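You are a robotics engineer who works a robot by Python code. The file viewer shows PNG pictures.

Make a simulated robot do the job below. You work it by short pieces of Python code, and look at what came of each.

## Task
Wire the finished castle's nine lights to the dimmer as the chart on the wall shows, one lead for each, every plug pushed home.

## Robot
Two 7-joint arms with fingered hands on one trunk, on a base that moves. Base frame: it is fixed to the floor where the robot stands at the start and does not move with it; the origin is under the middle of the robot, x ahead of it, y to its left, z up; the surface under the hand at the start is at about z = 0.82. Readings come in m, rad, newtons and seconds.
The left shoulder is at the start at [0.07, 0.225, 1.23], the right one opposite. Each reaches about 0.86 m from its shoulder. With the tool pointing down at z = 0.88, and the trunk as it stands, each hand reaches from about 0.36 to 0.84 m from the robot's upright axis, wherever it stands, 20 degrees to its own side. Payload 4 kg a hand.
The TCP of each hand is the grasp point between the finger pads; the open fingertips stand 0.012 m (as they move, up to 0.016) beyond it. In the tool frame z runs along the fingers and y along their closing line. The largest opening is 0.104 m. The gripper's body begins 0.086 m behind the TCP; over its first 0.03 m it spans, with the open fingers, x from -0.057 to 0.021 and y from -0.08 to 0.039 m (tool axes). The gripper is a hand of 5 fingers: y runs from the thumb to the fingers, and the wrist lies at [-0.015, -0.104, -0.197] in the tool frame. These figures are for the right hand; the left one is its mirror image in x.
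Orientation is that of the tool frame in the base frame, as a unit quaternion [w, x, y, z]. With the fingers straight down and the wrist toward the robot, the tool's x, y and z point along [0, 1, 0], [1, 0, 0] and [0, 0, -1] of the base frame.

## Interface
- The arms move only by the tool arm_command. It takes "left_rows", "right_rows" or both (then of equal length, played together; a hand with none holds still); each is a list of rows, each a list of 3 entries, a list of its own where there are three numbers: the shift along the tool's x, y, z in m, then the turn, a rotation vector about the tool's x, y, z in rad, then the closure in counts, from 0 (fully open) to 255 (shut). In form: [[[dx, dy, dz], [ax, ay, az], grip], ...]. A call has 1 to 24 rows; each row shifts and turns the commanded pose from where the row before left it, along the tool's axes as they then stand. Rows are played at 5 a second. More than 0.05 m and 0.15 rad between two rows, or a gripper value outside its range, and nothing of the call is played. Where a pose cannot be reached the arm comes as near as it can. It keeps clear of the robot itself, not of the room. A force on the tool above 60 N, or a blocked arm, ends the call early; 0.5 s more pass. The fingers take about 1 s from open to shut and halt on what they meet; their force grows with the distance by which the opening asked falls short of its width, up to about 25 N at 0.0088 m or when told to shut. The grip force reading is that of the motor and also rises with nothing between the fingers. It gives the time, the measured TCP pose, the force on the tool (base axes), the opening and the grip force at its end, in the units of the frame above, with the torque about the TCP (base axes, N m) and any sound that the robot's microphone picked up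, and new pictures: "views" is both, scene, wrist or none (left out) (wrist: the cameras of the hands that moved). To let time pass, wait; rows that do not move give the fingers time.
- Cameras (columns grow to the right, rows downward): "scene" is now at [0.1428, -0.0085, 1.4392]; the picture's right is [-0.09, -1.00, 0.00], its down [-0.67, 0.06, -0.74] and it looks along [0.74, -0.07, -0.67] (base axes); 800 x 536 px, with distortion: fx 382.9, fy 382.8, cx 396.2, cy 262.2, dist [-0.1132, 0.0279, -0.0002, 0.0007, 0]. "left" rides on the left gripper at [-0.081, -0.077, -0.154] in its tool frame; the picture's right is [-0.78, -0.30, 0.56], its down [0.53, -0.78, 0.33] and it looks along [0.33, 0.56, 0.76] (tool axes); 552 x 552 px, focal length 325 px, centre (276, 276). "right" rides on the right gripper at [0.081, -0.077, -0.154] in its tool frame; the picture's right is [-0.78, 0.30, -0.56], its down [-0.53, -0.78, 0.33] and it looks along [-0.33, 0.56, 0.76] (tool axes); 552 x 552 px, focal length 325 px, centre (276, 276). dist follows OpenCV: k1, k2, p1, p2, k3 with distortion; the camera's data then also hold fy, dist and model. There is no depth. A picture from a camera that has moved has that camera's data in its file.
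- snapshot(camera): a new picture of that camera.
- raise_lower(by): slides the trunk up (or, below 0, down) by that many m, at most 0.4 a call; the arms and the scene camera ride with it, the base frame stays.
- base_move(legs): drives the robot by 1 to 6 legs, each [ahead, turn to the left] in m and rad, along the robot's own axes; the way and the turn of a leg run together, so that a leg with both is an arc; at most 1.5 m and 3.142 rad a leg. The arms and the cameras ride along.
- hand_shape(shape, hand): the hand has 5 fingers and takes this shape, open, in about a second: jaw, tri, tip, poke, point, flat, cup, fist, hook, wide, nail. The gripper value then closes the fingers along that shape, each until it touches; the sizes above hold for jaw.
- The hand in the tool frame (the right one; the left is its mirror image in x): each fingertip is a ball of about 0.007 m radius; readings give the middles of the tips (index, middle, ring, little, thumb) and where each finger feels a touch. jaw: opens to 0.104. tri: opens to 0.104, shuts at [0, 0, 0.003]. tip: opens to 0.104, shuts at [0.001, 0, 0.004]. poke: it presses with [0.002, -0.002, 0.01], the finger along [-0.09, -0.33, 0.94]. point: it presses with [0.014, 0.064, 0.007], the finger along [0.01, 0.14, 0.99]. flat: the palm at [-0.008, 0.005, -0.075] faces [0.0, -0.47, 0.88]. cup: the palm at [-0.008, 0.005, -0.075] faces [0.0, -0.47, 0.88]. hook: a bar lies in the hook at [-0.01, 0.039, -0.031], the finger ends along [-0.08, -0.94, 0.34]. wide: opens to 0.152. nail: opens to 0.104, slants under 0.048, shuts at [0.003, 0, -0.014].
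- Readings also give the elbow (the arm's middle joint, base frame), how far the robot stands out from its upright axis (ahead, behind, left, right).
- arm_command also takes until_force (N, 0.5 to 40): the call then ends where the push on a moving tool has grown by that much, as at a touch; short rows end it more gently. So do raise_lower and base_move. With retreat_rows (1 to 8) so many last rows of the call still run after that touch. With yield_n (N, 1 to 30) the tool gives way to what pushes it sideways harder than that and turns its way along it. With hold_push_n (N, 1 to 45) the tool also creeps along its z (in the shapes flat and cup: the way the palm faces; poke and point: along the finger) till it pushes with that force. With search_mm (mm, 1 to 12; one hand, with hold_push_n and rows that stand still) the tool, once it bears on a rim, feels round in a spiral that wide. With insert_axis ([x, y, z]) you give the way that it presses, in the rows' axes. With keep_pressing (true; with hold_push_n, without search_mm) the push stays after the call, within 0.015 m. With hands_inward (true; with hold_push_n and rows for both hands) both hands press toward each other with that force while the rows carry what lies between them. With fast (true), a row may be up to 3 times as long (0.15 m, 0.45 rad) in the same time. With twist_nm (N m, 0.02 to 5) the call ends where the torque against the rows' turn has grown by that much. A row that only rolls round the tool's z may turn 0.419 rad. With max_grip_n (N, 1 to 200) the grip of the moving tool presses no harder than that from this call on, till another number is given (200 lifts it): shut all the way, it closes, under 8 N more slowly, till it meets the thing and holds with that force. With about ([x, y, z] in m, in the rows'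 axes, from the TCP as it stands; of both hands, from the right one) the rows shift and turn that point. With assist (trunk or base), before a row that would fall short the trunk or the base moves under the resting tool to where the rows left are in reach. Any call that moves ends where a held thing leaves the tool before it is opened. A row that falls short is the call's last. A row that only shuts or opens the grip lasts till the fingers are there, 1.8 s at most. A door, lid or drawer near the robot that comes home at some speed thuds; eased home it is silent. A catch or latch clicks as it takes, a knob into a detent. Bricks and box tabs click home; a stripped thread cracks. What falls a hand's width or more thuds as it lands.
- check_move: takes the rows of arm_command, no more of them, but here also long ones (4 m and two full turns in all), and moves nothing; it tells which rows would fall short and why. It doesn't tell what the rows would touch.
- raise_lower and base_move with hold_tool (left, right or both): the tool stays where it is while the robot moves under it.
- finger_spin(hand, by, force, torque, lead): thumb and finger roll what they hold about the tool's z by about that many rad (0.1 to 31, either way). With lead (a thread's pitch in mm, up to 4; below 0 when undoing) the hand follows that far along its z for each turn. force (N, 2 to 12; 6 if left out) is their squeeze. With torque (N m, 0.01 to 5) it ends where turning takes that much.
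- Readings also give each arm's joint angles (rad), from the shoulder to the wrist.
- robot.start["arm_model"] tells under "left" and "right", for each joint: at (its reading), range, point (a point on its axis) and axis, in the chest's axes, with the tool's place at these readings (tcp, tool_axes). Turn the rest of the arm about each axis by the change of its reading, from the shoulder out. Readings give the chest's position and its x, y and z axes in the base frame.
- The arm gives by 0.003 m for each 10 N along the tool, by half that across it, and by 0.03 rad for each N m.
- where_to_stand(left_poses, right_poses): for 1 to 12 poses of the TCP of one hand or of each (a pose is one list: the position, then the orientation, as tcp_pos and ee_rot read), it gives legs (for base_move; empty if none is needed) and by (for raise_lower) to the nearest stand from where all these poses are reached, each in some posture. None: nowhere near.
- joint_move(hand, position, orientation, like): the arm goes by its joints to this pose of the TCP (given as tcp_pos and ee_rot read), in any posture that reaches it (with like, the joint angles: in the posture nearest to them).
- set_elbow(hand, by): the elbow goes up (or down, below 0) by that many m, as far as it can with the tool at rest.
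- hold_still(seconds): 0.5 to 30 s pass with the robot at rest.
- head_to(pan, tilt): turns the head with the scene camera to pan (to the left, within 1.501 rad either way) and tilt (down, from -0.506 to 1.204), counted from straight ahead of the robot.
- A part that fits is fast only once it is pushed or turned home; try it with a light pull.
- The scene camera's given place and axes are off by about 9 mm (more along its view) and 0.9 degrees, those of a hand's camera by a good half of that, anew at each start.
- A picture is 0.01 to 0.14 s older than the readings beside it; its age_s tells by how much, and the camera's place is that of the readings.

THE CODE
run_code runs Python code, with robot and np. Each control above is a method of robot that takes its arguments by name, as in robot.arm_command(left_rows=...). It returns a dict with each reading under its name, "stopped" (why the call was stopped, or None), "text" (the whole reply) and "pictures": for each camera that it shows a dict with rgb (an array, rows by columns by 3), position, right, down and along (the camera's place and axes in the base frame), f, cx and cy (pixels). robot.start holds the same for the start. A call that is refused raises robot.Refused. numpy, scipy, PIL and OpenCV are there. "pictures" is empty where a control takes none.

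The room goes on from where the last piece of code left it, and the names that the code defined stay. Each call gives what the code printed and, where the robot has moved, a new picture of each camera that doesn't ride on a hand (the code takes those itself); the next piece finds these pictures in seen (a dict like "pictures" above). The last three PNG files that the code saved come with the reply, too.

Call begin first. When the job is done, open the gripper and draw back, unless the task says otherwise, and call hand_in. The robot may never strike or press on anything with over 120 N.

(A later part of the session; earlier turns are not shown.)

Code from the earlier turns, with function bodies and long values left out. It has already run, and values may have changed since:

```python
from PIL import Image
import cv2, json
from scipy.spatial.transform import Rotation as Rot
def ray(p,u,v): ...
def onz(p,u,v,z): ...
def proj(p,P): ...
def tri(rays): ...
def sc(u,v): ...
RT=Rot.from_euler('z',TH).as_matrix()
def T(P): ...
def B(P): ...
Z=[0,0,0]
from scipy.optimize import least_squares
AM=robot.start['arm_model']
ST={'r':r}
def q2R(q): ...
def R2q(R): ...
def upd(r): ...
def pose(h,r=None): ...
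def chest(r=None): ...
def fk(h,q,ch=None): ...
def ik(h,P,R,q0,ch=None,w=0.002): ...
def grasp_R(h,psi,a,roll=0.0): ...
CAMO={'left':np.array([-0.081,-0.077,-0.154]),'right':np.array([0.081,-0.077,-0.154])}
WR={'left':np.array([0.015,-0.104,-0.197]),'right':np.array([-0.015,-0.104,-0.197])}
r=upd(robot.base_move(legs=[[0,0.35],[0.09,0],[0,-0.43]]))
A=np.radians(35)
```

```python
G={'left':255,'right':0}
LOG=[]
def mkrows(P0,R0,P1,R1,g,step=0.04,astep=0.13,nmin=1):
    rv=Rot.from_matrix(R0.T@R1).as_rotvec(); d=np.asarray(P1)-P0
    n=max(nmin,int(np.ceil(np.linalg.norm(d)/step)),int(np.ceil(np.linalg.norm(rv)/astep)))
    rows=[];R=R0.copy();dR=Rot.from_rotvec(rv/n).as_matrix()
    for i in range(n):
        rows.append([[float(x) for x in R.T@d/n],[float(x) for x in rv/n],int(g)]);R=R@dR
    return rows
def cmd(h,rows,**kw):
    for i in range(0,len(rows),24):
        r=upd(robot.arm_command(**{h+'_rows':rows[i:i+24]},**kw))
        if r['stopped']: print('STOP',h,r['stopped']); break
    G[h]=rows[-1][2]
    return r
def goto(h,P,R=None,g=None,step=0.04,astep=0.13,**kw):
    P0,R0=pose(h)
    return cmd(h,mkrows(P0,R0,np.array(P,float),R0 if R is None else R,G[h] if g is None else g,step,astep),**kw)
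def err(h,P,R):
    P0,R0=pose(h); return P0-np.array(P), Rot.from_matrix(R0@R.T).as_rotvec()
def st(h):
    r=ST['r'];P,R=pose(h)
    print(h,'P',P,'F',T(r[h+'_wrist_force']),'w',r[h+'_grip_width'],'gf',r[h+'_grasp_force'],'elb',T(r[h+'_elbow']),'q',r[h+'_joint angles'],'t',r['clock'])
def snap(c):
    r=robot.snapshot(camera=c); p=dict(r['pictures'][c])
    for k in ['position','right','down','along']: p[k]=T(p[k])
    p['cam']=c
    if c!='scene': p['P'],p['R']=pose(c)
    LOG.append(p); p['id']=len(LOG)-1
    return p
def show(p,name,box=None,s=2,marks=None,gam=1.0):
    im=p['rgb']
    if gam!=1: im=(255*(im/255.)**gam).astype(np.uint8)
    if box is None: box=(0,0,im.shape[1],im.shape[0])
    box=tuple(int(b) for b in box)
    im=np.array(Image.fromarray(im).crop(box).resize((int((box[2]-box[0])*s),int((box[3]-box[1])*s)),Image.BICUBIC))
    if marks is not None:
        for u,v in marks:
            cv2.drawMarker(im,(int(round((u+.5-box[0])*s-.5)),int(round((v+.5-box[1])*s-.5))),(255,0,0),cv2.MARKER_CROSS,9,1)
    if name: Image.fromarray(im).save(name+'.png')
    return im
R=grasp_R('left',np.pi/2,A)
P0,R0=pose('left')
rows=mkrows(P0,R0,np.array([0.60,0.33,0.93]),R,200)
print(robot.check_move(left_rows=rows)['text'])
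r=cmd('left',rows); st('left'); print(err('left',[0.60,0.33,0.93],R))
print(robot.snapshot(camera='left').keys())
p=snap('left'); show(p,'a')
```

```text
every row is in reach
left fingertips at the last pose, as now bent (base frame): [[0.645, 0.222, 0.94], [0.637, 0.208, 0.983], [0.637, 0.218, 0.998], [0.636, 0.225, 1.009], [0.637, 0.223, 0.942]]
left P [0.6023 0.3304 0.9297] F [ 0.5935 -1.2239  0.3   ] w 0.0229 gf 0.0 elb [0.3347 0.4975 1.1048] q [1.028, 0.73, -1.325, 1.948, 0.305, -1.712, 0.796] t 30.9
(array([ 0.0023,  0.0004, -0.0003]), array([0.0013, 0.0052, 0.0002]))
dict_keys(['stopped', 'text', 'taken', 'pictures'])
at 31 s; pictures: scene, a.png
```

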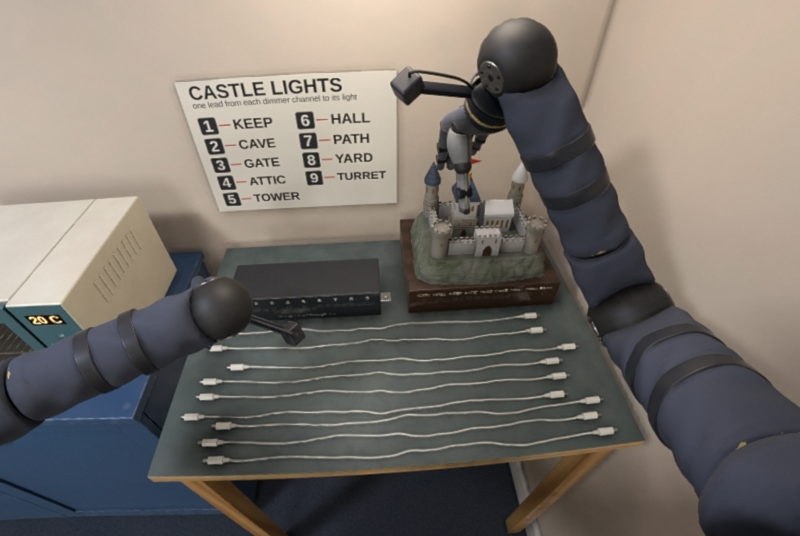

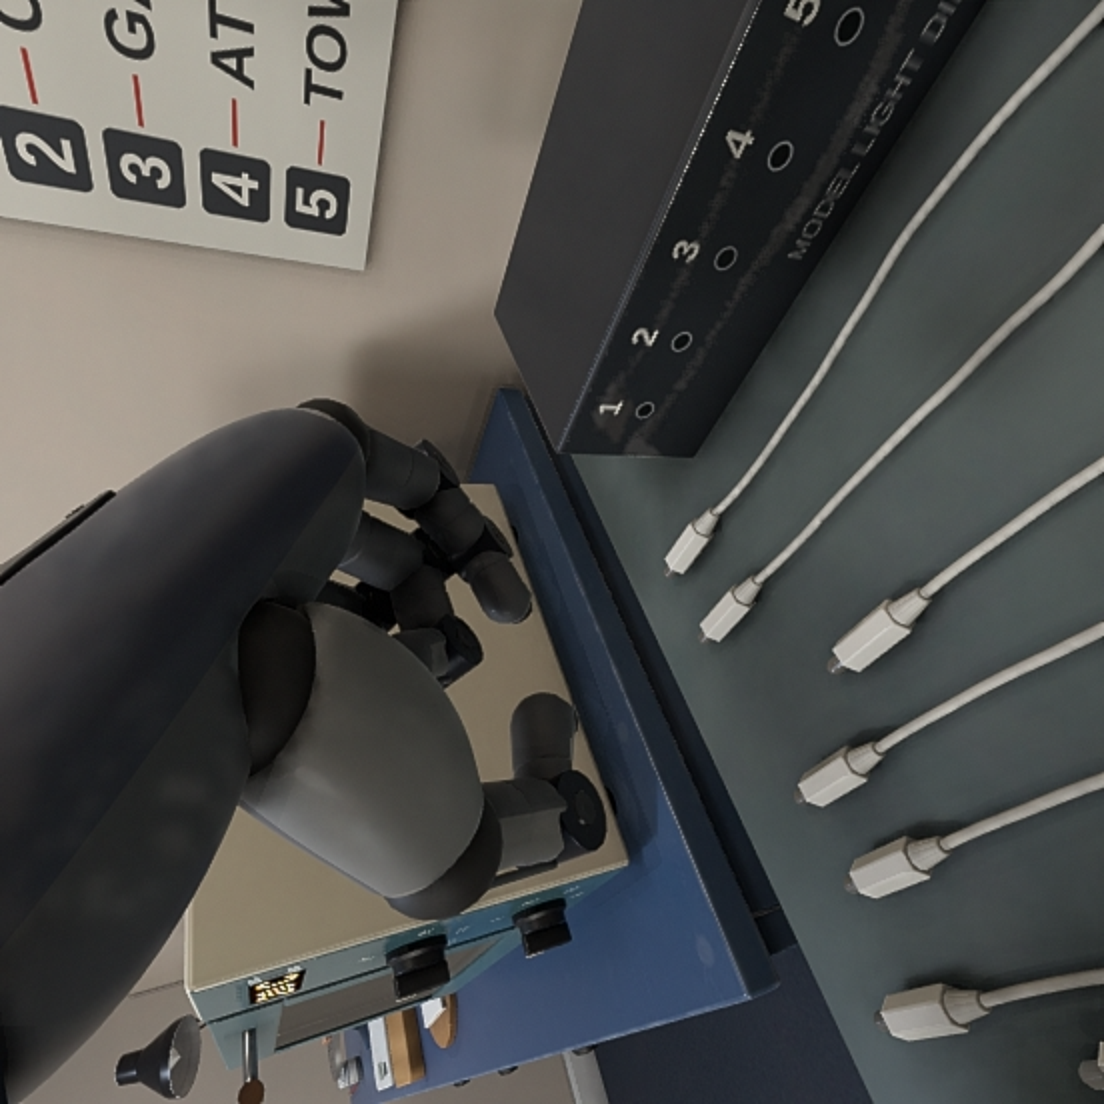

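```python
VL=[p]
def view(h,P,psi,a,roll=0):
    r=goto(h,P,grasp_R(h,np.radians(psi),np.radians(a),np.radians(roll)))
    upd(robot.hold_still(seconds=0.5))
    st(h); return snap(h)
VL.append(view('left',[0.66,0.27,0.90],45,35))
VL.append(view('left',[0.67,0.27,0.89],0,35))
VL.append(view('left',[0.67,0.12,0.89],0,35))
for i in range(3): show(VL[-3+i],'v%d'%i)
```

```text
left P [0.6591 0.2675 0.9014] F [-0.0152  0.0988  0.2   ] w 0.0229 gf 0.0 elb [0.3261 0.5137 1.1131] q [1.065, 0.812, -1.431, 1.864, 0.403, -0.946, 0.279] t 33.3
left P [0.6701 0.2722 0.8899] F [-0.3496 -0.3575  0.1   ] w 0.0229 gf 0.2 elb [0.3226 0.5286 1.1705] q [1.311, 0.894, -1.719, 1.567, 1.922, -0.438, -1.525] t 35.7
left P [0.6699 0.1173 0.8874] F [ 0.7833 -0.4863  0.4   ] w 0.0229 gf 0.0 elb [0.4    0.4548 1.1737] q [1.395, 0.571, -1.85, 1.606, 1.225, -0.358, -0.644] t 37.5
at 37 s; pictures: scene, v0.png, v1.png, v2.png
```

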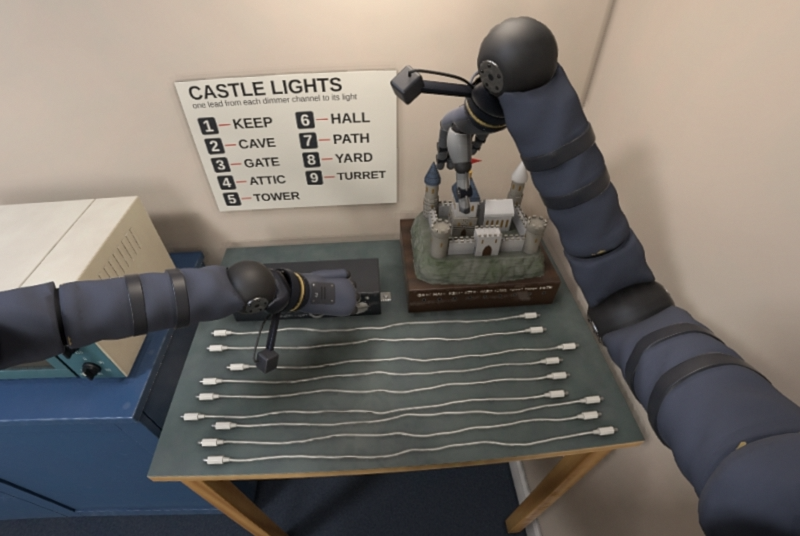

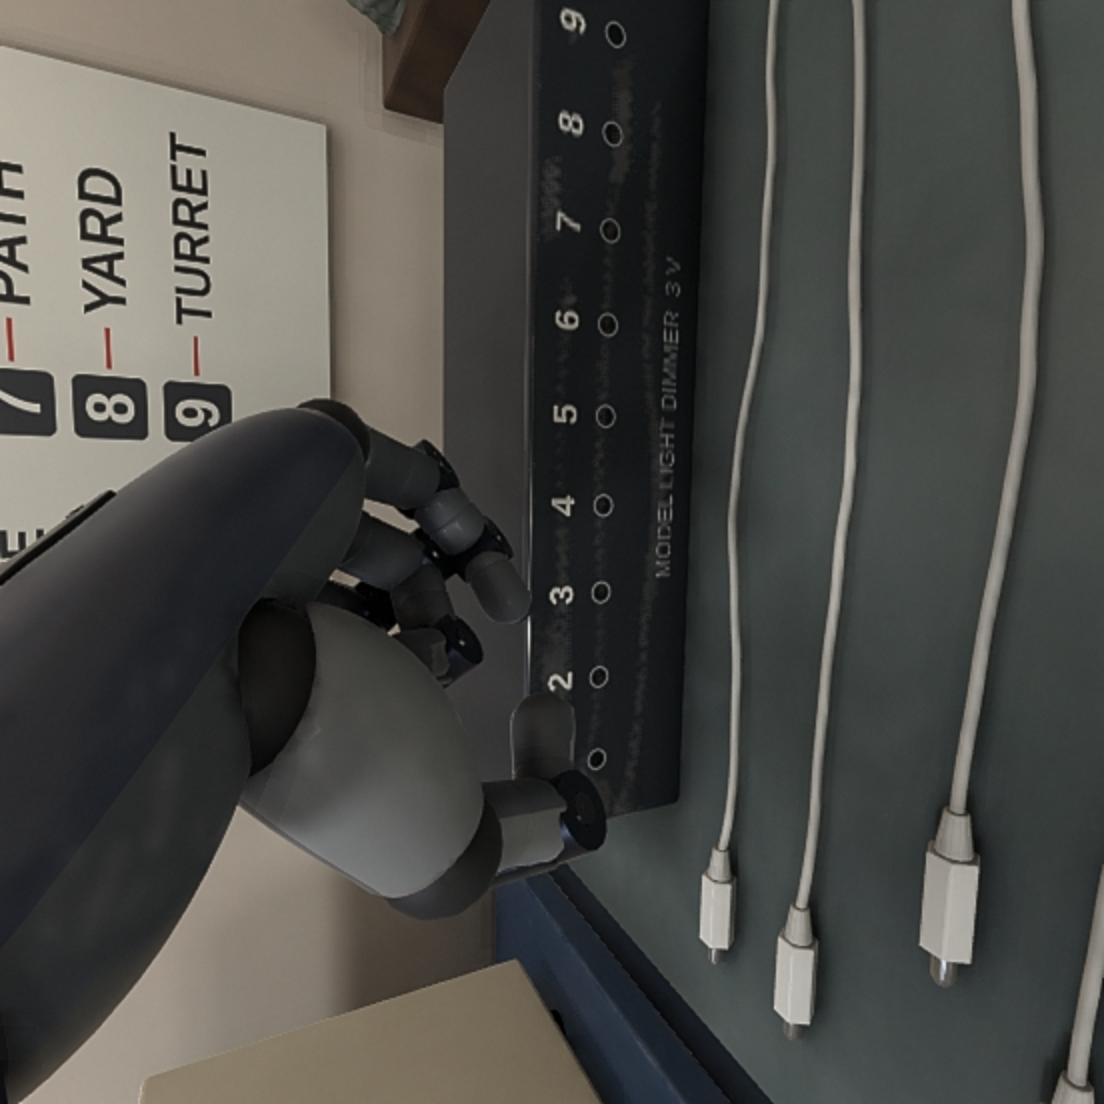

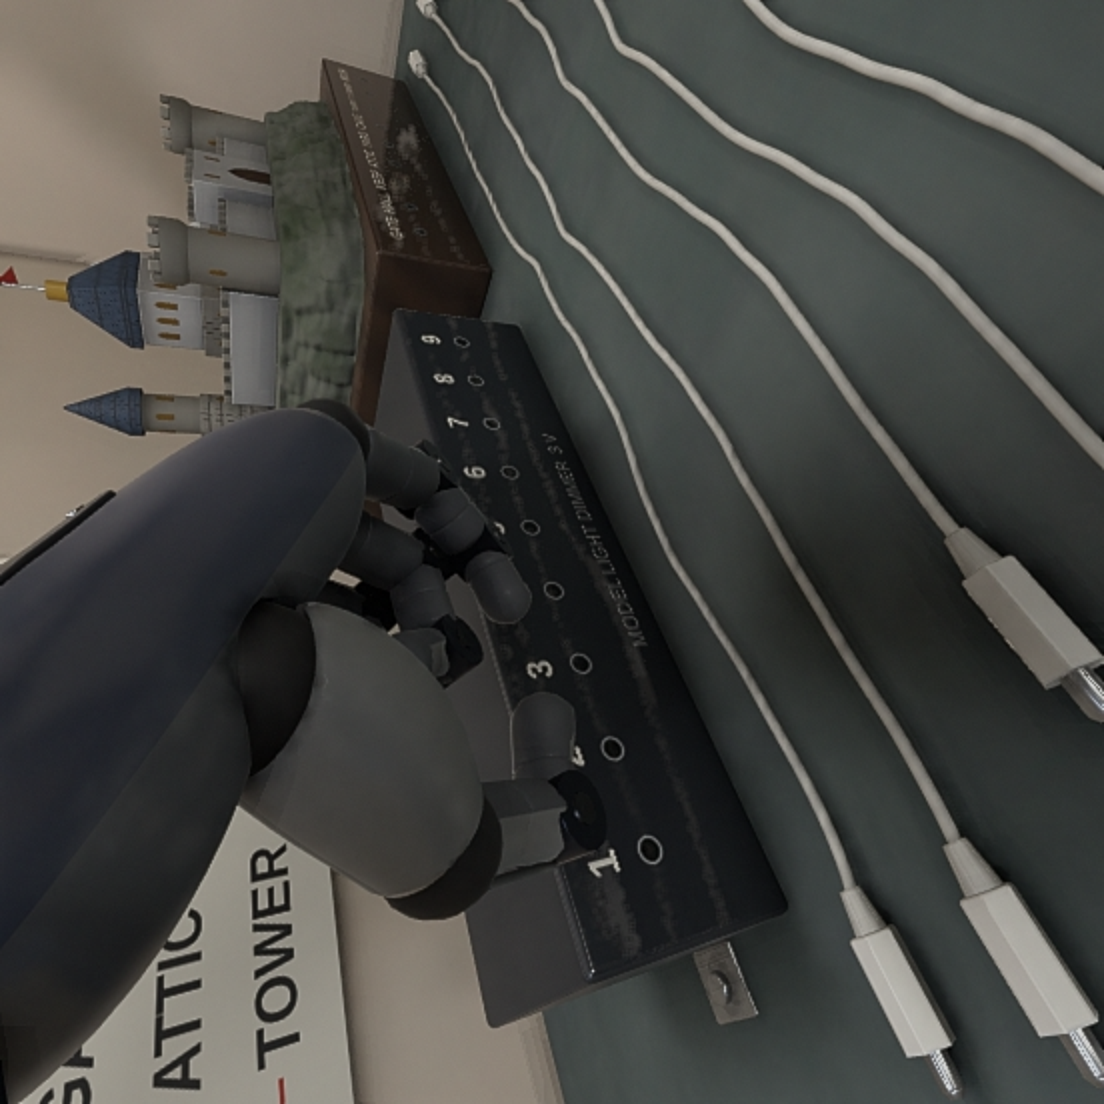

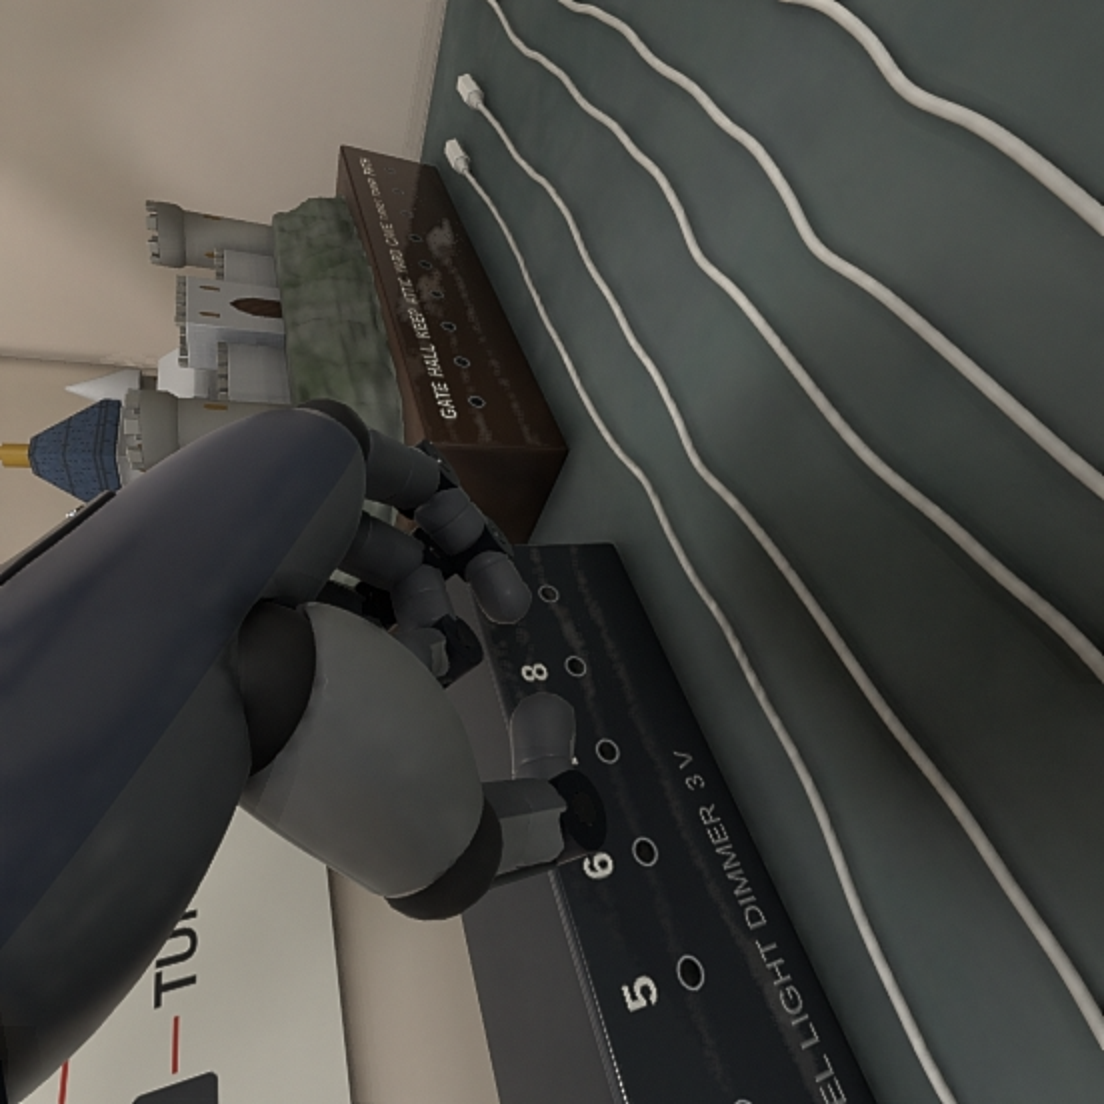

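```python
VL.append(view('left',[0.67,0.15,0.92],20,10,10))
VL.append(view('left',[0.66,0.17,0.90],30,35,35))
VL.append(view('left',[0.66,0.20,0.92],65,5,0))
VL.append(view('left',[0.64,0.20,0.91],40,50,-10))
ims=[show(v,None,s=1.5) for v in VL[-4:]]
Image.fromarray(np.hstack(ims[:2])).save('v0.png');Image.fromarray(np.hstack(ims[2:])).save('v1.png')
```

```text
left P [0.6688 0.1522 0.9223] F [ 0.3879 -0.5473 -0.3   ] w 0.0229 gf 0.1 elb [0.4171 0.4297 1.2109] q [1.524, 0.475, -1.801, 1.436, 1.576, -0.819, -0.41] t 39.3
left P [0.6603 0.1689 0.8993] F [ 0.5399 -0.2203  0.5   ] w 0.0229 gf 0.1 elb [0.4519 0.3513 1.2426] q [1.632, 0.215, -2.086, 1.494, 1.124, -1.072, 0.017] t 41.4
left P [0.6591 0.2012 0.9211] F [-1.0188  0.0453  0.2   ] w 0.0229 gf 0.0 elb [0.3877 0.479  1.2142] q [1.52, 0.658, -1.847, 1.716, 0.935, -0.819, 0.81] t 44.2
left P [0.6399 0.1999 0.9093] F [ 1.0567  0.3653 -0.3   ] w 0.0229 gf 0.0 elb [0.3815 0.4713 1.1654] q [1.34, 0.637, -2.005, 1.969, -0.157, -1.129, 0.911] t 46.4
at 46 s; pictures: scene, v0.png, v1.png
```

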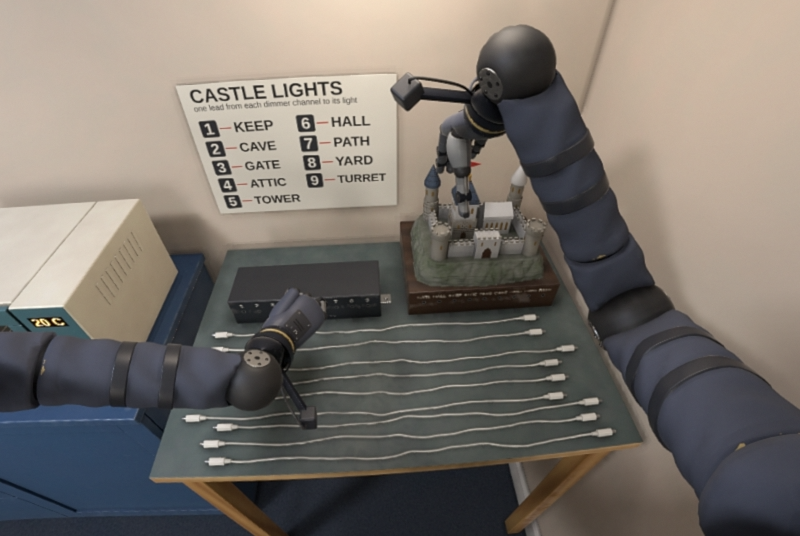

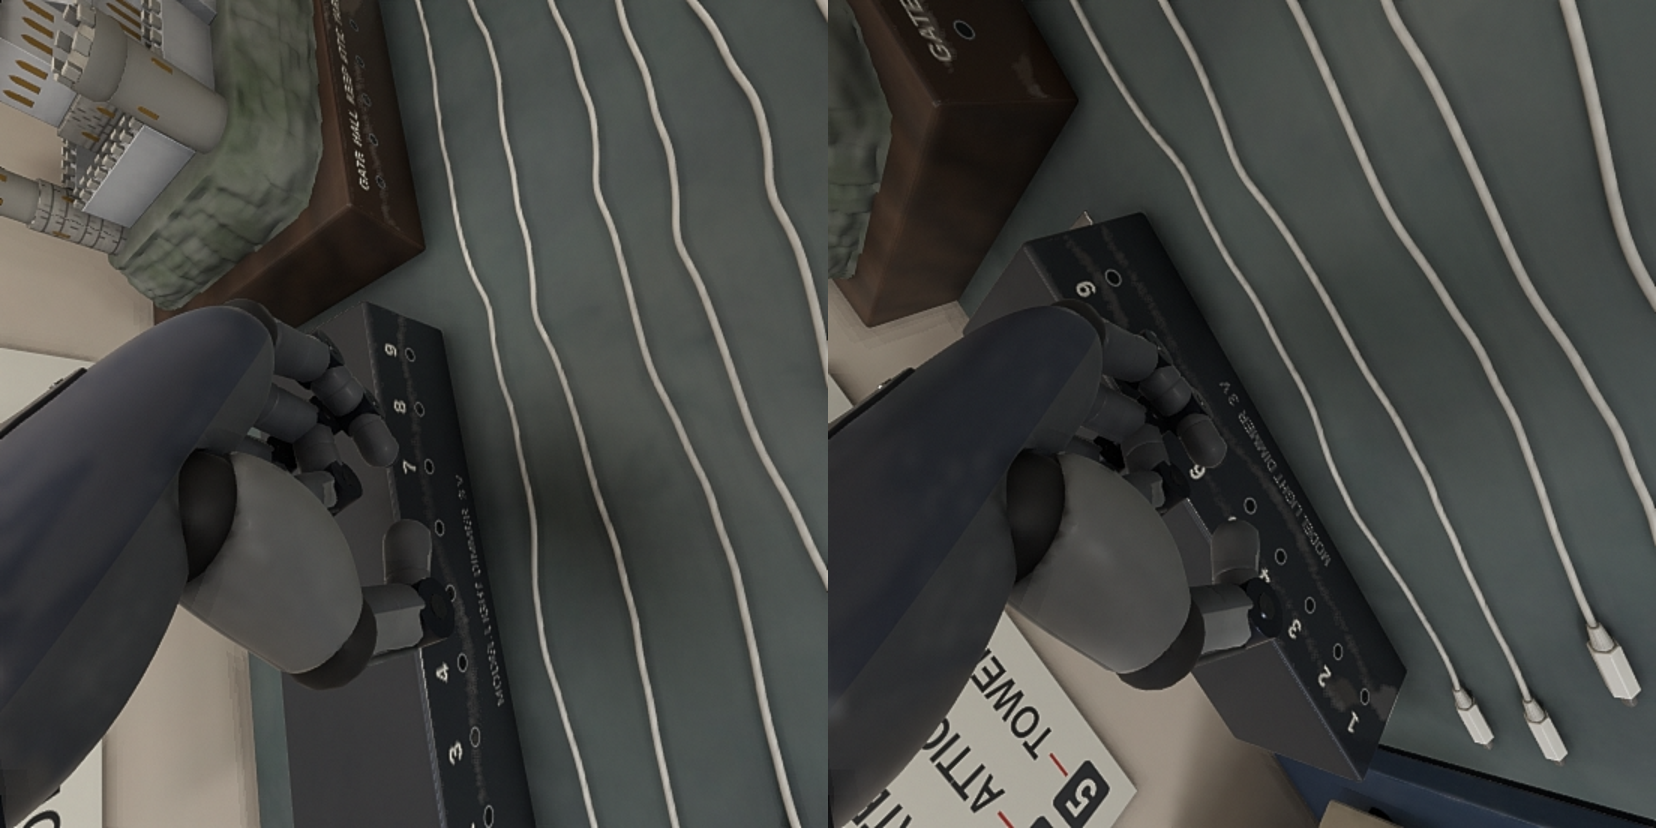

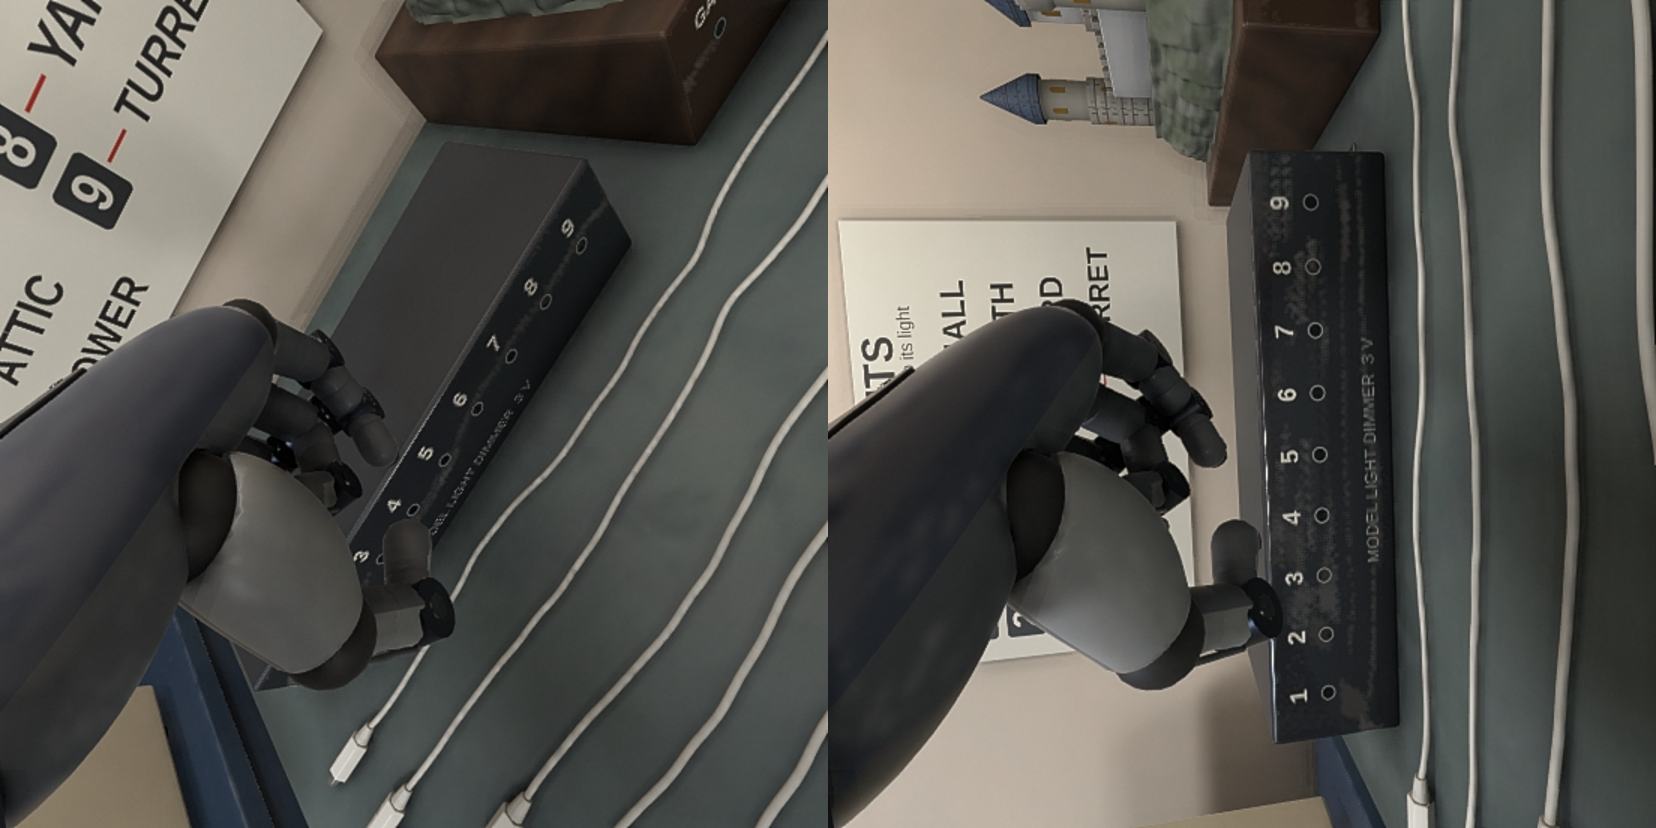

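```python
def px(u,v,s,ox=0,oy=0): return np.array([(u+.5)/s-.5+ox,(v+.5)/s-.5+oy])
OBS=[]
def add(p,s,names,pts,dx=0):
    for n,(u,v) in zip(names,pts): OBS.append((p,n,px(u-dx,v,s)))
D=lambda *a:['d%d'%i for i in a]
C=lambda *a:['c%d'%i for i in a]
add(VL[0],2,D(1,2,3,4,5),[(645,410),(681,342),(725,258),(779,156),(849,26)])
add(VL[1],2,D(*range(1,10)),[(597,759),(599,677),(601,593),(603,505),(605,416),(608,325),(610,230),(613,134),(616,35)])
add(VL[2],2,D(*range(1,10)),[(650,850),(612,748),(580,664),(553,591),(530,527),(509,472),(491,424),(476,381),(461,342)])
add(VL[3],2,D(5,6,7,8,9)+C(1,2,3),[(690,972),(645,852),(607,751),(575,666),(548,593),(477,402),(462,362),(448,327)])
add(VL[4],1.5,D(2,3,4,6,7,8,9)+C(1,2),[(488,817),(475,737),(462,663),(439,527),(429,466),(419,409),(410,355),(381,184),(373,139)])
add(VL[5],1.5,D(1,2,3,4,5,9)+C(1),[(1364,696),(1338,652),(1310,605),(1281,556),(1250,506),(1113,278),(964,29)],828)
add(VL[6],1.5,D(4,5,6,7,8,9)+C(1),[(413,510),(445,460),(477,408),(511,356),(546,301),(582,245),(719,27)])
add(VL[7],1.5,D(*range(1,10)),[(1328,692),(1326,634),(1324,575),(1322,515),(1320,454),(1317,393),(1315,330),(1313,266),(1311,202)],828)
def corr(p,x):
    q=dict(p); M=np.stack([p['right'],p['down'],p['along']],1)
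    q['position']=p['position']+M@x[:3]; M=M@Rot.from_rotvec(x[3:6]).as_matrix()
    q['right'],q['down'],q['along']=M.T
    if len(x)>6: q['f']=p['f']*(1+x[6])
    return q
def calib(obs,usef=False):
    names=sorted({o[1] for o in obs})
    P0=np.array([tri([ray(o[0],*o[2]) for o in obs if o[1]==n])[0] for n in names])
    def f(x):
        P=x[7:].reshape(-1,3); c=x[:7]
        return np.concatenate([proj(corr(o[0],c),P[names.index(o[1])])[0]-o[2] for o in obs]+[c[:3]/0.005*0.5,c[3:6]/0.01*0.5,[c[6]*(50 if usef else 1e5)]])
    s=least_squares(f,np.r_[np.zeros(7),P0.ravel()],loss='soft_l1')
    cov=np.linalg.inv(s.jac.T@s.jac)*np.mean(s.fun**2)
    print('rms',np.sqrt(np.mean(s.fun**2)),'x',s.x[:7],'sd',np.sqrt(np.diag(cov))[:7])
    res=s.fun[:2*len(obs)].reshape(-1,2)
    for i in sorted({o[0]['id'] for o in obs}):
        m=[o[0]['id']==i for o in obs]; print(' view',i,res[m].mean(0),res[m].std(0))
    return s.x[:7],dict(zip(names,s.x[7:].reshape(-1,3)))
xl,PL=calib(OBS,True)
xl,PL=calib(OBS)
for k,v in PL.items(): print(k,v)
```

```text
code11:30: RuntimeWarning: invalid value encountered in sqrt
  print('rms',np.sqrt(np.mean(s.fun**2)),'x',s.x[:7],'sd',np.sqrt(np.diag(cov))[:7])
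rms 0.8149193797982754 x [-0.0014  0.0039  0.0067  0.0059  0.0088 -0.005   0.0174] sd [0.0009 0.0009 0.0016 0.0036 0.0028 0.0016 0.0082]
 view 0 [-0.2103  0.4227] [0.2851 0.2309]
 view 1 [-0.3449 -1.1492] [0.2457 0.3451]
 view 2 [0.8583 0.4953] [0.2062 0.3005]
 view 3 [-0.0266  0.5857] [0.2685 0.6186]
 view 4 [-0.7405  0.4864] [0.5755 0.5424]
 view 5 [ 0.9729 -0.6382] [0.3191 0.4619]
 view 6 [1.0039 0.5665] [0.3266 0.2486]
 view 7 [-1.1735 -0.7372] [0.2987 0.3114]
rms 0.8336676086773509 x [-0.0014  0.0044  0.0101  0.0077  0.0083 -0.0056  0.    ] sd [0.0009 0.0009 0.0004 0.0037 0.0029 0.0016 0.    ]
 view 0 [-0.2263  0.5257] [0.1504 0.2559]
 view 1 [-0.3606 -1.0799] [0.2645 0.2634]
 view 2 [0.9866 0.6176] [0.1683 0.4475]
 view 3 [-0.0783  0.5526] [0.2395 0.5128]
 view 4 [-0.6434  0.4537] [0.4846 0.3354]
 view 5 [ 1.0139 -0.7838] [0.2944 0.4145]
 view 6 [1.021  0.5454] [0.3021 0.2122]
 view 7 [-1.3905 -0.7661] [0.2999 0.2727]
c1 [ 0.7056 -0.0434  0.8617]
c2 [ 0.7047 -0.076   0.8611]
c3 [0.2344 0.6755 1.1356]
d1 [0.7006 0.3162 0.8623]
d2 [0.7003 0.2854 0.8627]
d3 [0.7009 0.2548 0.8624]
d4 [0.7016 0.224  0.8623]
d5 [0.702  0.1928 0.8621]
d6 [0.7022 0.1621 0.862 ]
d7 [0.7023 0.1313 0.8621]
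d8 [0.703  0.1001 0.8618]
d9 [0.7033 0.0694 0.862 ]
at 46 s; pictures: none, as the robot has not moved
```

```python
for p in VL:
    M=np.stack([p['right'],p['down'],p['along']],1)
    print(p['R'].T@(p['position']-p['P']), Rot.from_matrix(p['R'].T@M).as_rotvec(),p['age_s'])
ft=np.array(ST['r']['left_fingertips']);print(ft)
p=VL[-1]; W=ft@p['R'].T+p['P']
im=show(p,None,(200,230,350,440),5)
for q,col in [(p,(255,0,0)),(corr(p,xl),(0,255,0))]:
    for w,uv in zip(W,proj(q,W)):
        d=(w-q['position'])@q['along']
        cv2.circle(im,(int((uv[0]+.5-200)*5),int((uv[1]+.5-230)*5)),int(0.007/d*q['f']*5),col,1)
Image.fromarray(im).save('a.png')
show(VL[2],'b',(400,250,552,552),4);show(VL[1],'c',(330,390,510,540),6)
```

```text
[-0.0812 -0.076  -0.154 ] [-0.6738 -0.6717 -2.5056] 0.045
[-0.0813 -0.0774 -0.1539] [-0.6747 -0.6694 -2.5071] 0.047
[-0.0807 -0.0765 -0.155 ] [-0.6726 -0.6733 -2.5044] 0.039
[-0.0812 -0.0772 -0.1561] [-0.6751 -0.6699 -2.5071] 0.046
[-0.0828 -0.0772 -0.1549] [-0.675  -0.6693 -2.5095] 0.036
[-0.0815 -0.0784 -0.1546] [-0.6757 -0.6662 -2.504 ] 0.044
[-0.0814 -0.0756 -0.1543] [-0.6741 -0.6726 -2.5065] 0.038
[-0.0804 -0.0767 -0.1546] [-0.6706 -0.6709 -2.5072] 0.03
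[[-0.0021  0.017  -0.0144]
 [ 0.008  -0.0039 -0.0474]
 [ 0.0245 -0.0066 -0.0562]
 [ 0.0357 -0.008  -0.0619]
 [-0.003  -0.0196 -0.0153]]
at 46 s; pictures: a.png, b.png, c.png
```

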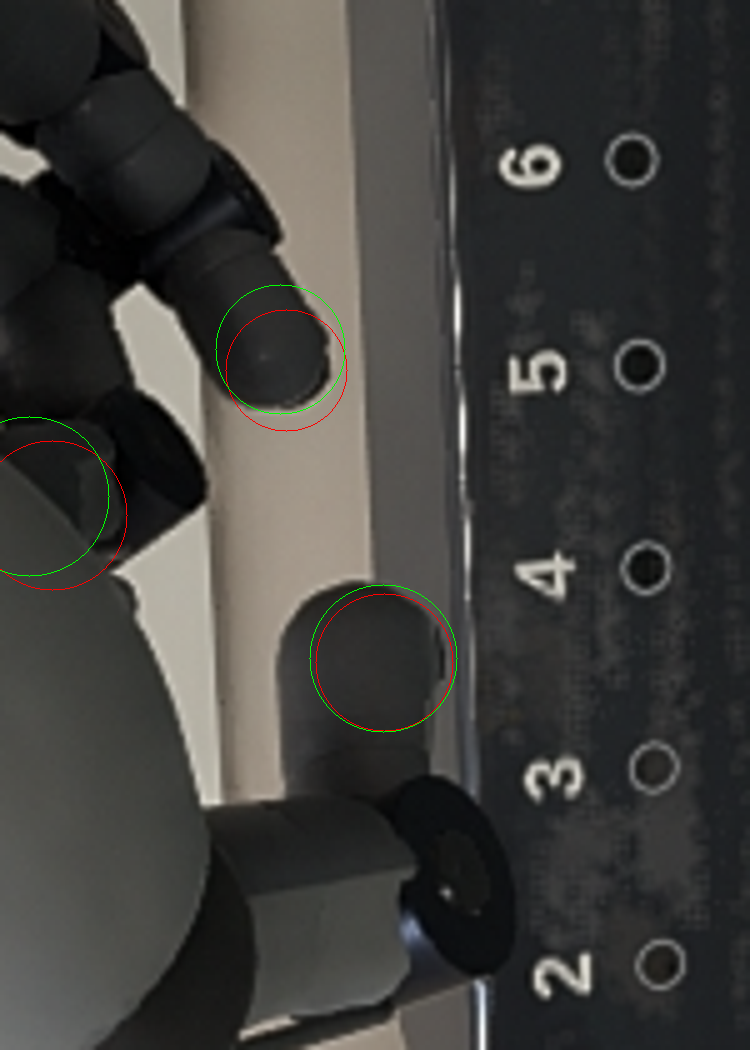

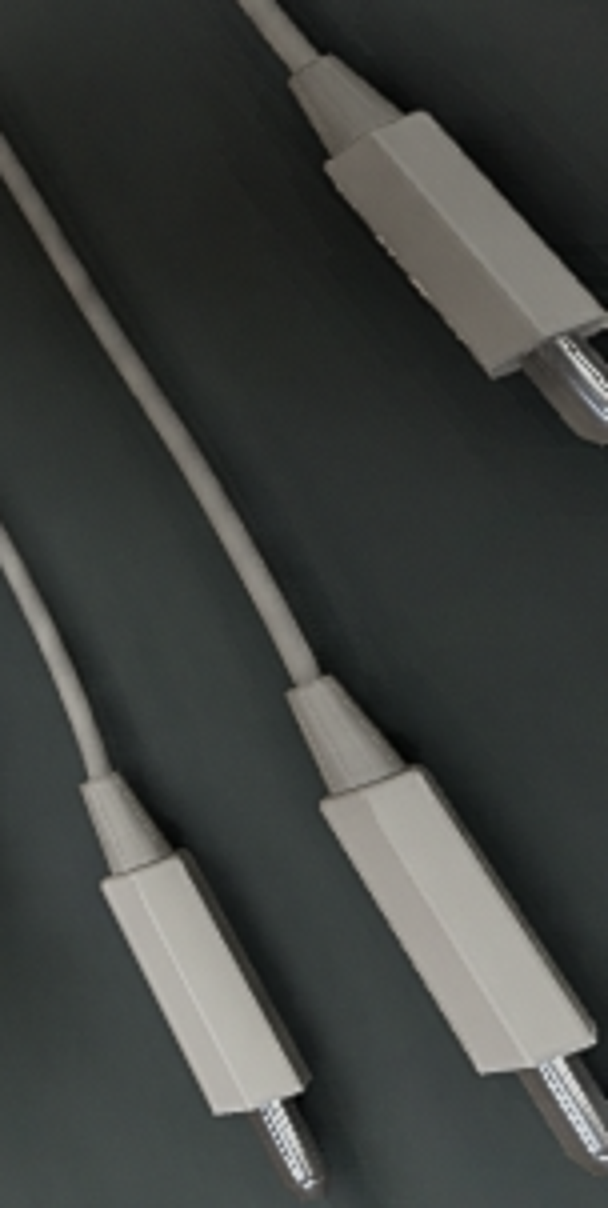

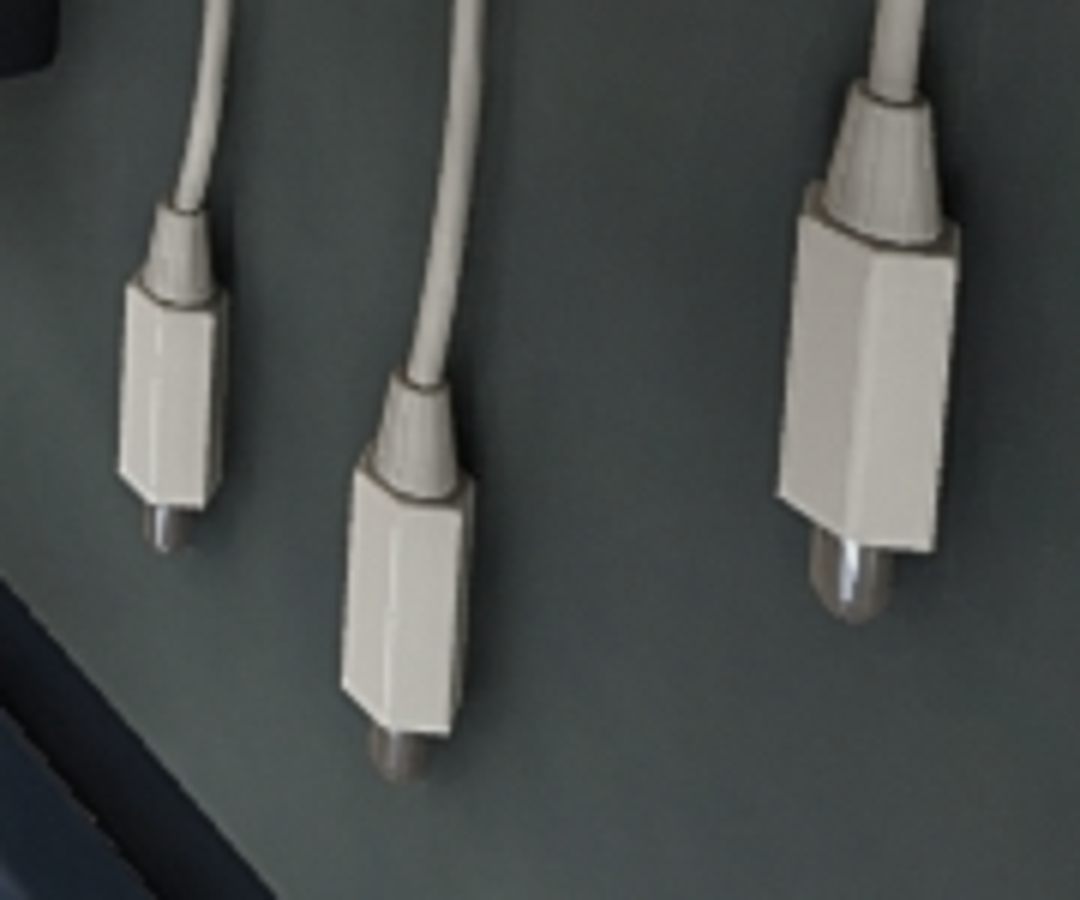

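```python
tg=[([0.60,0.33,0.93],90,35,0),([0.66,0.27,0.90],45,35,0),([0.67,0.27,0.89],0,35,0),([0.67,0.12,0.89],0,35,0),([0.67,0.15,0.92],20,10,10),([0.66,0.17,0.90],30,35,35),([0.66,0.20,0.92],65,5,0),([0.64,0.20,0.91],40,50,-10)]
def H4(P,R):
    M=np.eye(4);M[:3,:3]=R;M[:3,3]=P;return M
def tH(h,t): return H4(t[0],grasp_R(h,*np.radians(t[1:])))
cm=[tH('left',tg[0])]
for k in range(1,8): cm.append(cm[-1]@np.linalg.inv(H4(VL[k-1]['P'],VL[k-1]['R']))@tH('left',tg[k]))
camH=lambda p:H4(p['position'],np.stack([p['right'],p['down'],p['along']],1))
def meanH(Hs): return H4(np.mean([h[:3,3] for h in Hs],0),Rot.from_matrix([h[:3,:3] for h in Hs]).mean().as_matrix())
XC={'left':meanH([np.linalg.inv(H4(p['P'],p['R']))@camH(p) for p in VL])}
def setH(p,Hc):
    q=dict(p);q['position']=Hc[:3,3];q['right'],q['down'],q['along']=Hc[:3,:3].T;return q
for k,p in enumerate(VL):
    a=H4(p['P'],p['R']); b=camH(p)@np.linalg.inv(XC['left'])
    print(k,'tcp-cmd',(a-cm[k])[:3,3]*1e3,Rot.from_matrix(a[:3,:3]@cm[k][:3,:3].T).as_rotvec()*1e3,'cam-cmd',(b-cm[k])[:3,3]*1e3,Rot.from_matrix(b[:3,:3]@cm[k][:3,:3].T).as_rotvec()*1e3)
OBS=[o for o in OBS if o[1]!='c3']
for name,fn in dict(tcp=lambda p:H4(p['P'],p['R'])@XC['left'],cmd=lambda p:cm[p['id']]@XC['left'],
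     both=lambda p:meanH([H4(p['P'],p['R'])@XC['left'],camH(p)]),all3=lambda p:meanH([H4(p['P'],p['R'])@XC['left'],camH(p),cm[p['id']]@XC['left']])).items():
    print(name); x_,P_=calib([(setH(o[0],fn(o[0])),o[1],o[2]) for o in OBS]); print(P_['d1'],P_['d9'])
```

```text
0 tcp-cmd [ 2.2891  0.3502 -0.3   ] [1.2751 5.2278 0.1945] cam-cmd [ 3.3394  0.7869 -0.7538] [ 1.1906  4.9948 -0.9629]
1 tcp-cmd [ 1.2816 -2.1217  0.7209] [-2.9033 -1.8949 -1.1796] cam-cmd [ 1.2268 -1.2656  0.179 ] [-2.6646 -2.2555 -0.1349]
2 tcp-cmd [1.4484 0.0445 0.6341] [-4.1923 -0.3749  2.3775] cam-cmd [ 1.4624 -0.7981  1.1377] [-4.3092  0.3386 -0.4437]
3 tcp-cmd [ 1.6648 -2.6991 -1.3279] [-2.028   3.3428 -5.5209] cam-cmd [ 1.0622 -2.2454 -0.0114] [-2.5163  2.7765 -4.622 ]
4 tcp-cmd [ 0.7703 -0.4248  0.9058] [ 1.4732 -2.4292 -3.0476] cam-cmd [-0.6574 -0.2863  0.9292] [ 1.5011 -2.7149  0.0945]
5 tcp-cmd [ 1.1506 -1.4639  0.2104] [-5.109   2.788   2.8454] cam-cmd [ 0.4797 -0.1373  1.321 ] [-1.1952  2.1583  1.3712]
6 tcp-cmd [ 0.2556 -0.1534  1.1525] [ 1.99    1.8889 -2.8421] cam-cmd [ 1.564  -0.8655  0.8231] [ 0.944   0.5912 -2.8535]
7 tcp-cmd [ 0.1469 -0.2166  0.4862] [ 0.8663 -2.2152  1.993 ] cam-cmd [0.6739 0.0414 0.7084] [-0.1695  0.033   1.5138]
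tcp
rms 0.59261992678006 x [ 0.0017  0.0028  0.011   0.0056  0.0054 -0.0013  0.    ] sd [0.0006 0.0006 0.0002 0.0022 0.0021 0.0012 0.    ]
 view 0 [-0.5176 -0.0336] [0.0368 0.1121]
 view 1 [0.437  0.1748] [0.2303 0.297 ]
 view 2 [0.3632 0.1043] [0.253  0.1629]
 view 3 [-0.7606  0.5294] [0.393  0.6406]
 view 4 [0.0368 0.3263] [0.477  0.3467]
 view 5 [ 0.2489 -0.4262] [0.2602 0.5561]
 view 6 [0.3755 0.2079] [0.3468 0.3207]
 view 7 [-0.4895 -1.1939] [0.3012 0.2771]
[0.7017 0.316  0.859 ] [0.7029 0.0682 0.8587]
cmd
rms 0.9174794952625874 x [-0.0002  0.0017  0.0114 -0.004   0.0062 -0.006  -0.    ] sd [0.0009 0.0011 0.0004 0.0044 0.003  0.0018 0.    ]
 view 0 [0.4496 0.4796] [0.307  0.7602]
 view 1 [-0.2104 -2.2843] [0.1483 0.5039]
 view 2 [0.0353 1.0024] [0.1586 0.32  ]
 view 3 [ 0.2175 -0.6049] [0.4663 0.4958]
 view 4 [-0.2022  0.9867] [0.3197 0.6373]
 view 5 [ 0.9265 -0.5611] [0.6955 0.4991]
 view 6 [0.141  0.0644] [0.438  0.2842]
 view 7 [-0.7516  0.1816] [0.5008 0.1695]
[0.6992 0.3169 0.861 ] [0.7036 0.0704 0.8597]
both
rms 0.6330409907220835 x [ 0.0001  0.0036  0.0105  0.0067  0.0068 -0.0034  0.    ] sd [0.0007 0.0006 0.0003 0.0025 0.0022 0.0012 0.    ]
 view 0 [-0.3947  0.2285] [0.0644 0.1618]
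 view 1 [ 0.0333 -0.4257] [0.2231 0.2441]
 view 2 [0.6846 0.3913] [0.1829 0.2757]
 view 3 [-0.4039  0.598 ] [0.2811 0.5251]
 view 4 [-0.3    0.412] [0.4391 0.3359]
 view 5 [ 0.628  -0.6089] [0.1978 0.416 ]
 view 6 [0.6889 0.4162] [0.2849 0.1867]
 view 7 [-0.9267 -0.9694] [0.2585 0.2125]
[0.7012 0.3161 0.8606] [0.703  0.0688 0.8604]
all3
rms 0.614376691502819 x [ 0.0001  0.0029  0.0108  0.0029  0.0064 -0.0043  0.    ] sd [0.0006 0.0006 0.0002 0.0025 0.002  0.0011 0.    ]
 view 0 [-0.1396  0.3621] [0.1199 0.1804]
 view 1 [-0.0626 -0.9861] [0.1889 0.2833]
 view 2 [0.4695 0.6056] [0.1761 0.2614]
 view 3 [-0.1987  0.2396] [0.257  0.4195]
 view 4 [-0.2758  0.6353] [0.4048 0.4454]
 view 5 [ 0.7375 -0.5815] [0.3239 0.3308]
 view 6 [0.4614 0.3301] [0.2093 0.2224]
 view 7 [-0.8803 -0.5408] [0.2847 0.1347]
[0.7004 0.3164 0.8607] [0.7033 0.0694 0.8601]
at 46 s; pictures: none, as the robot has not moved
```

```python
def best(p):
    h=p['cam']; return meanH([H4(p['P'],p['R'])@XC[h]]*2+[camH(p)])
XCAL={}
XCAL['left'],PL=calib([(setH(o[0],best(o[0])),o[1],o[2]) for o in OBS])
for k,v in PL.items(): print(k,v)
def cal(p): return corr(setH(p,best(p)),XCAL[p['cam']])
a,b=cal(VL[1]),cal(VL[2])
for n,u,v in [('tip1',(165,553),(315,1195)),('boot1',(183,205),(100,777)),('tip2',(400,783),(605,1170)),('boot2',(421,378),(310,683)),
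  ('r0',(358,472),(321,803)),('r1',(393,502),(365,790)),('r2',(462,508),(417,767)),('f0',(342,685),(482,1073)),('f1',(386,733),(527,1068)),('f2',(449,735),(596,1038)),
  ('r0',(802,218),(326,165)),('r1',(873,252),(373,133)),('r2',(955,260),(426,112)),('f0',(778,495),(495,378)),('f1',(850,545),(553,337))]:
    P,e=tri([ray(a,*px(*u,6,330,390)),ray(b,*px(*v,4,400,250))]);print(n,P,round(e[0]*1e3,2))
c=cal(VL[5]); d=cal(VL[0])
print(tri([ray(a,*px(679,801,2)),ray(b,*px(788,909,2)),ray(c,*px(1407-828,671,1.5)),ray(d,*px(694,457,2))]))
print(tri([ray(b,*px(592,979,2)),ray(c,*px(1361-828,779,1.5)),ray(d,*px(559,453,2))]))
```

```text
rms 0.5965011122709579 x [ 0.0006  0.0034  0.0107  0.0064  0.0063 -0.0027  0.    ] sd [0.0006 0.0006 0.0002 0.0022 0.002  0.0011 0.    ]
 view 0 [-0.4428  0.1317] [0.0394 0.1413]
 view 1 [ 0.166 -0.225] [0.2196 0.2526]
 view 2 [0.5772 0.2991] [0.2024 0.2274]
 view 3 [-0.5184  0.5769] [0.3114 0.5566]
 view 4 [-0.188   0.3873] [0.4403 0.3382]
 view 5 [ 0.4975 -0.5517] [0.2049 0.4498]
 view 6 [0.5812 0.3545] [0.2979 0.2246]
 view 7 [-0.7787 -1.0439] [0.2646 0.2154]
c1 [ 0.7045 -0.044   0.8596]
c2 [ 0.7053 -0.0785  0.8577]
d1 [0.7014 0.316  0.86  ]
d2 [0.7011 0.2851 0.8604]
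d3 [0.7015 0.2543 0.8602]
d4 [0.7018 0.2234 0.8602]
d5 [0.7019 0.1923 0.86  ]
d6 [0.7025 0.1613 0.8598]
d7 [0.7024 0.1305 0.8599]
d8 [0.703  0.0993 0.8595]
d9 [0.703  0.0686 0.8598]
tip1 [0.6705 0.3848 0.8273] 0.16
boot1 [0.6713 0.342  0.8264] 0.2
tip2 [0.6347 0.384  0.8275] 0.4
boot2 [0.6356 0.3413 0.8261] 0.22
r0 [0.6383 0.3516 0.8314] 0.09
r1 [0.6333 0.3517 0.8311] 0.51
r2 [0.63   0.3515 0.8259] 0.15
f0 [0.6387 0.3753 0.8312] 0.21
f1 [0.6325 0.3751 0.8321] 0.26
f2 [0.6292 0.3748 0.8265] 0.16
r0 [0.5948 0.3009 0.8318] 0.2
r1 [0.5895 0.301  0.8311] 0.29
r2 [0.5863 0.301  0.8263] 0.21
f0 [0.5956 0.3251 0.8307] 0.19
f1 [0.589  0.3245 0.8314] 0.4
(array([0.7029, 0.3406, 0.8212]), [np.float64(0.0002056676614236144), np.float64(0.0006125242960125708), np.float64(0.00030430294517479775), np.float64(0.000598064384589905)])
(array([0.7033, 0.3407, 0.8877]), [np.float64(0.00017858032252679007), np.float64(0.0005351586110422152), np.float64(0.0006852221810050949)])
at 46 s; pictures: none, as the robot has not moved
```

```python
goto('left',[0.60,0.30,0.95],grasp_R('left',np.radians(40),A,0.2)); st('left')
r=upd(robot.set_elbow(hand='left',by=-0.2)); st('left'); print(r['stopped'],chest()[0])
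for P,psi,roll in [([0.66,0.36,0.95],0,0.5),([0.66,0.15,0.95],0,0.),([0.60,0.33,0.95],90,0.),([0.66,0.36,0.95],0,0.5)]:
    goto('left',P,grasp_R('left',np.radians(psi),A,roll)); st('left')
print(chest()[0])
```

```text
left P [0.6016 0.2984 0.9512] F [ 0.0457 -0.2965  0.2   ] w 0.0229 gf 0.1 elb [0.3333 0.5296 1.2645] q [1.785, 0.869, -2.138, 2.07, 0.726, -0.888, 0.377] t 47.7
left P [0.6021 0.2979 0.9513] F [ 0.6844 -0.5015  0.3   ] w 0.0229 gf 0.0 elb [0.281  0.5154 1.0702] q [0.759, 0.822, -0.887, 2.065, 0.613, -1.337, -0.229] t 49.7
None [0.0781 0.0416 1.2307]
left P [0.6603 0.3615 0.9498] F [0.6918 0.1067 0.6   ] w 0.0229 gf 0.0 elb [0.2942 0.5357 1.1092] q [0.953, 0.894, -0.977, 1.73, 1.107, -1.182, -1.279] t 51.4
left P [0.6579 0.1485 0.9495] F [-0.2813 -0.1446  0.    ] w 0.0229 gf 0.0 elb [0.3363 0.4622 1.0542] q [0.85, 0.592, -0.923, 1.74, 1.124, -0.976, -0.998] t 53.1
left P [0.5999 0.33   0.9501] F [ 0.357   0.9657 -0.5   ] w 0.0229 gf 0.2 elb [0.2995 0.4392 1.0032] q [0.627, 0.531, -0.752, 1.986, -0.012, -1.815, 0.361] t 56.2
left P [0.6611 0.3618 0.9489] F [-0.9883 -0.1524 -0.7   ] w 0.0229 gf 0.0 elb [0.2952 0.5259 1.0943] q [0.892, 0.852, -0.871, 1.714, 1.086, -1.253, -1.328] t 59.2
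[0.0788 0.0435 1.2305]
at 59 s; pictures: scene
```

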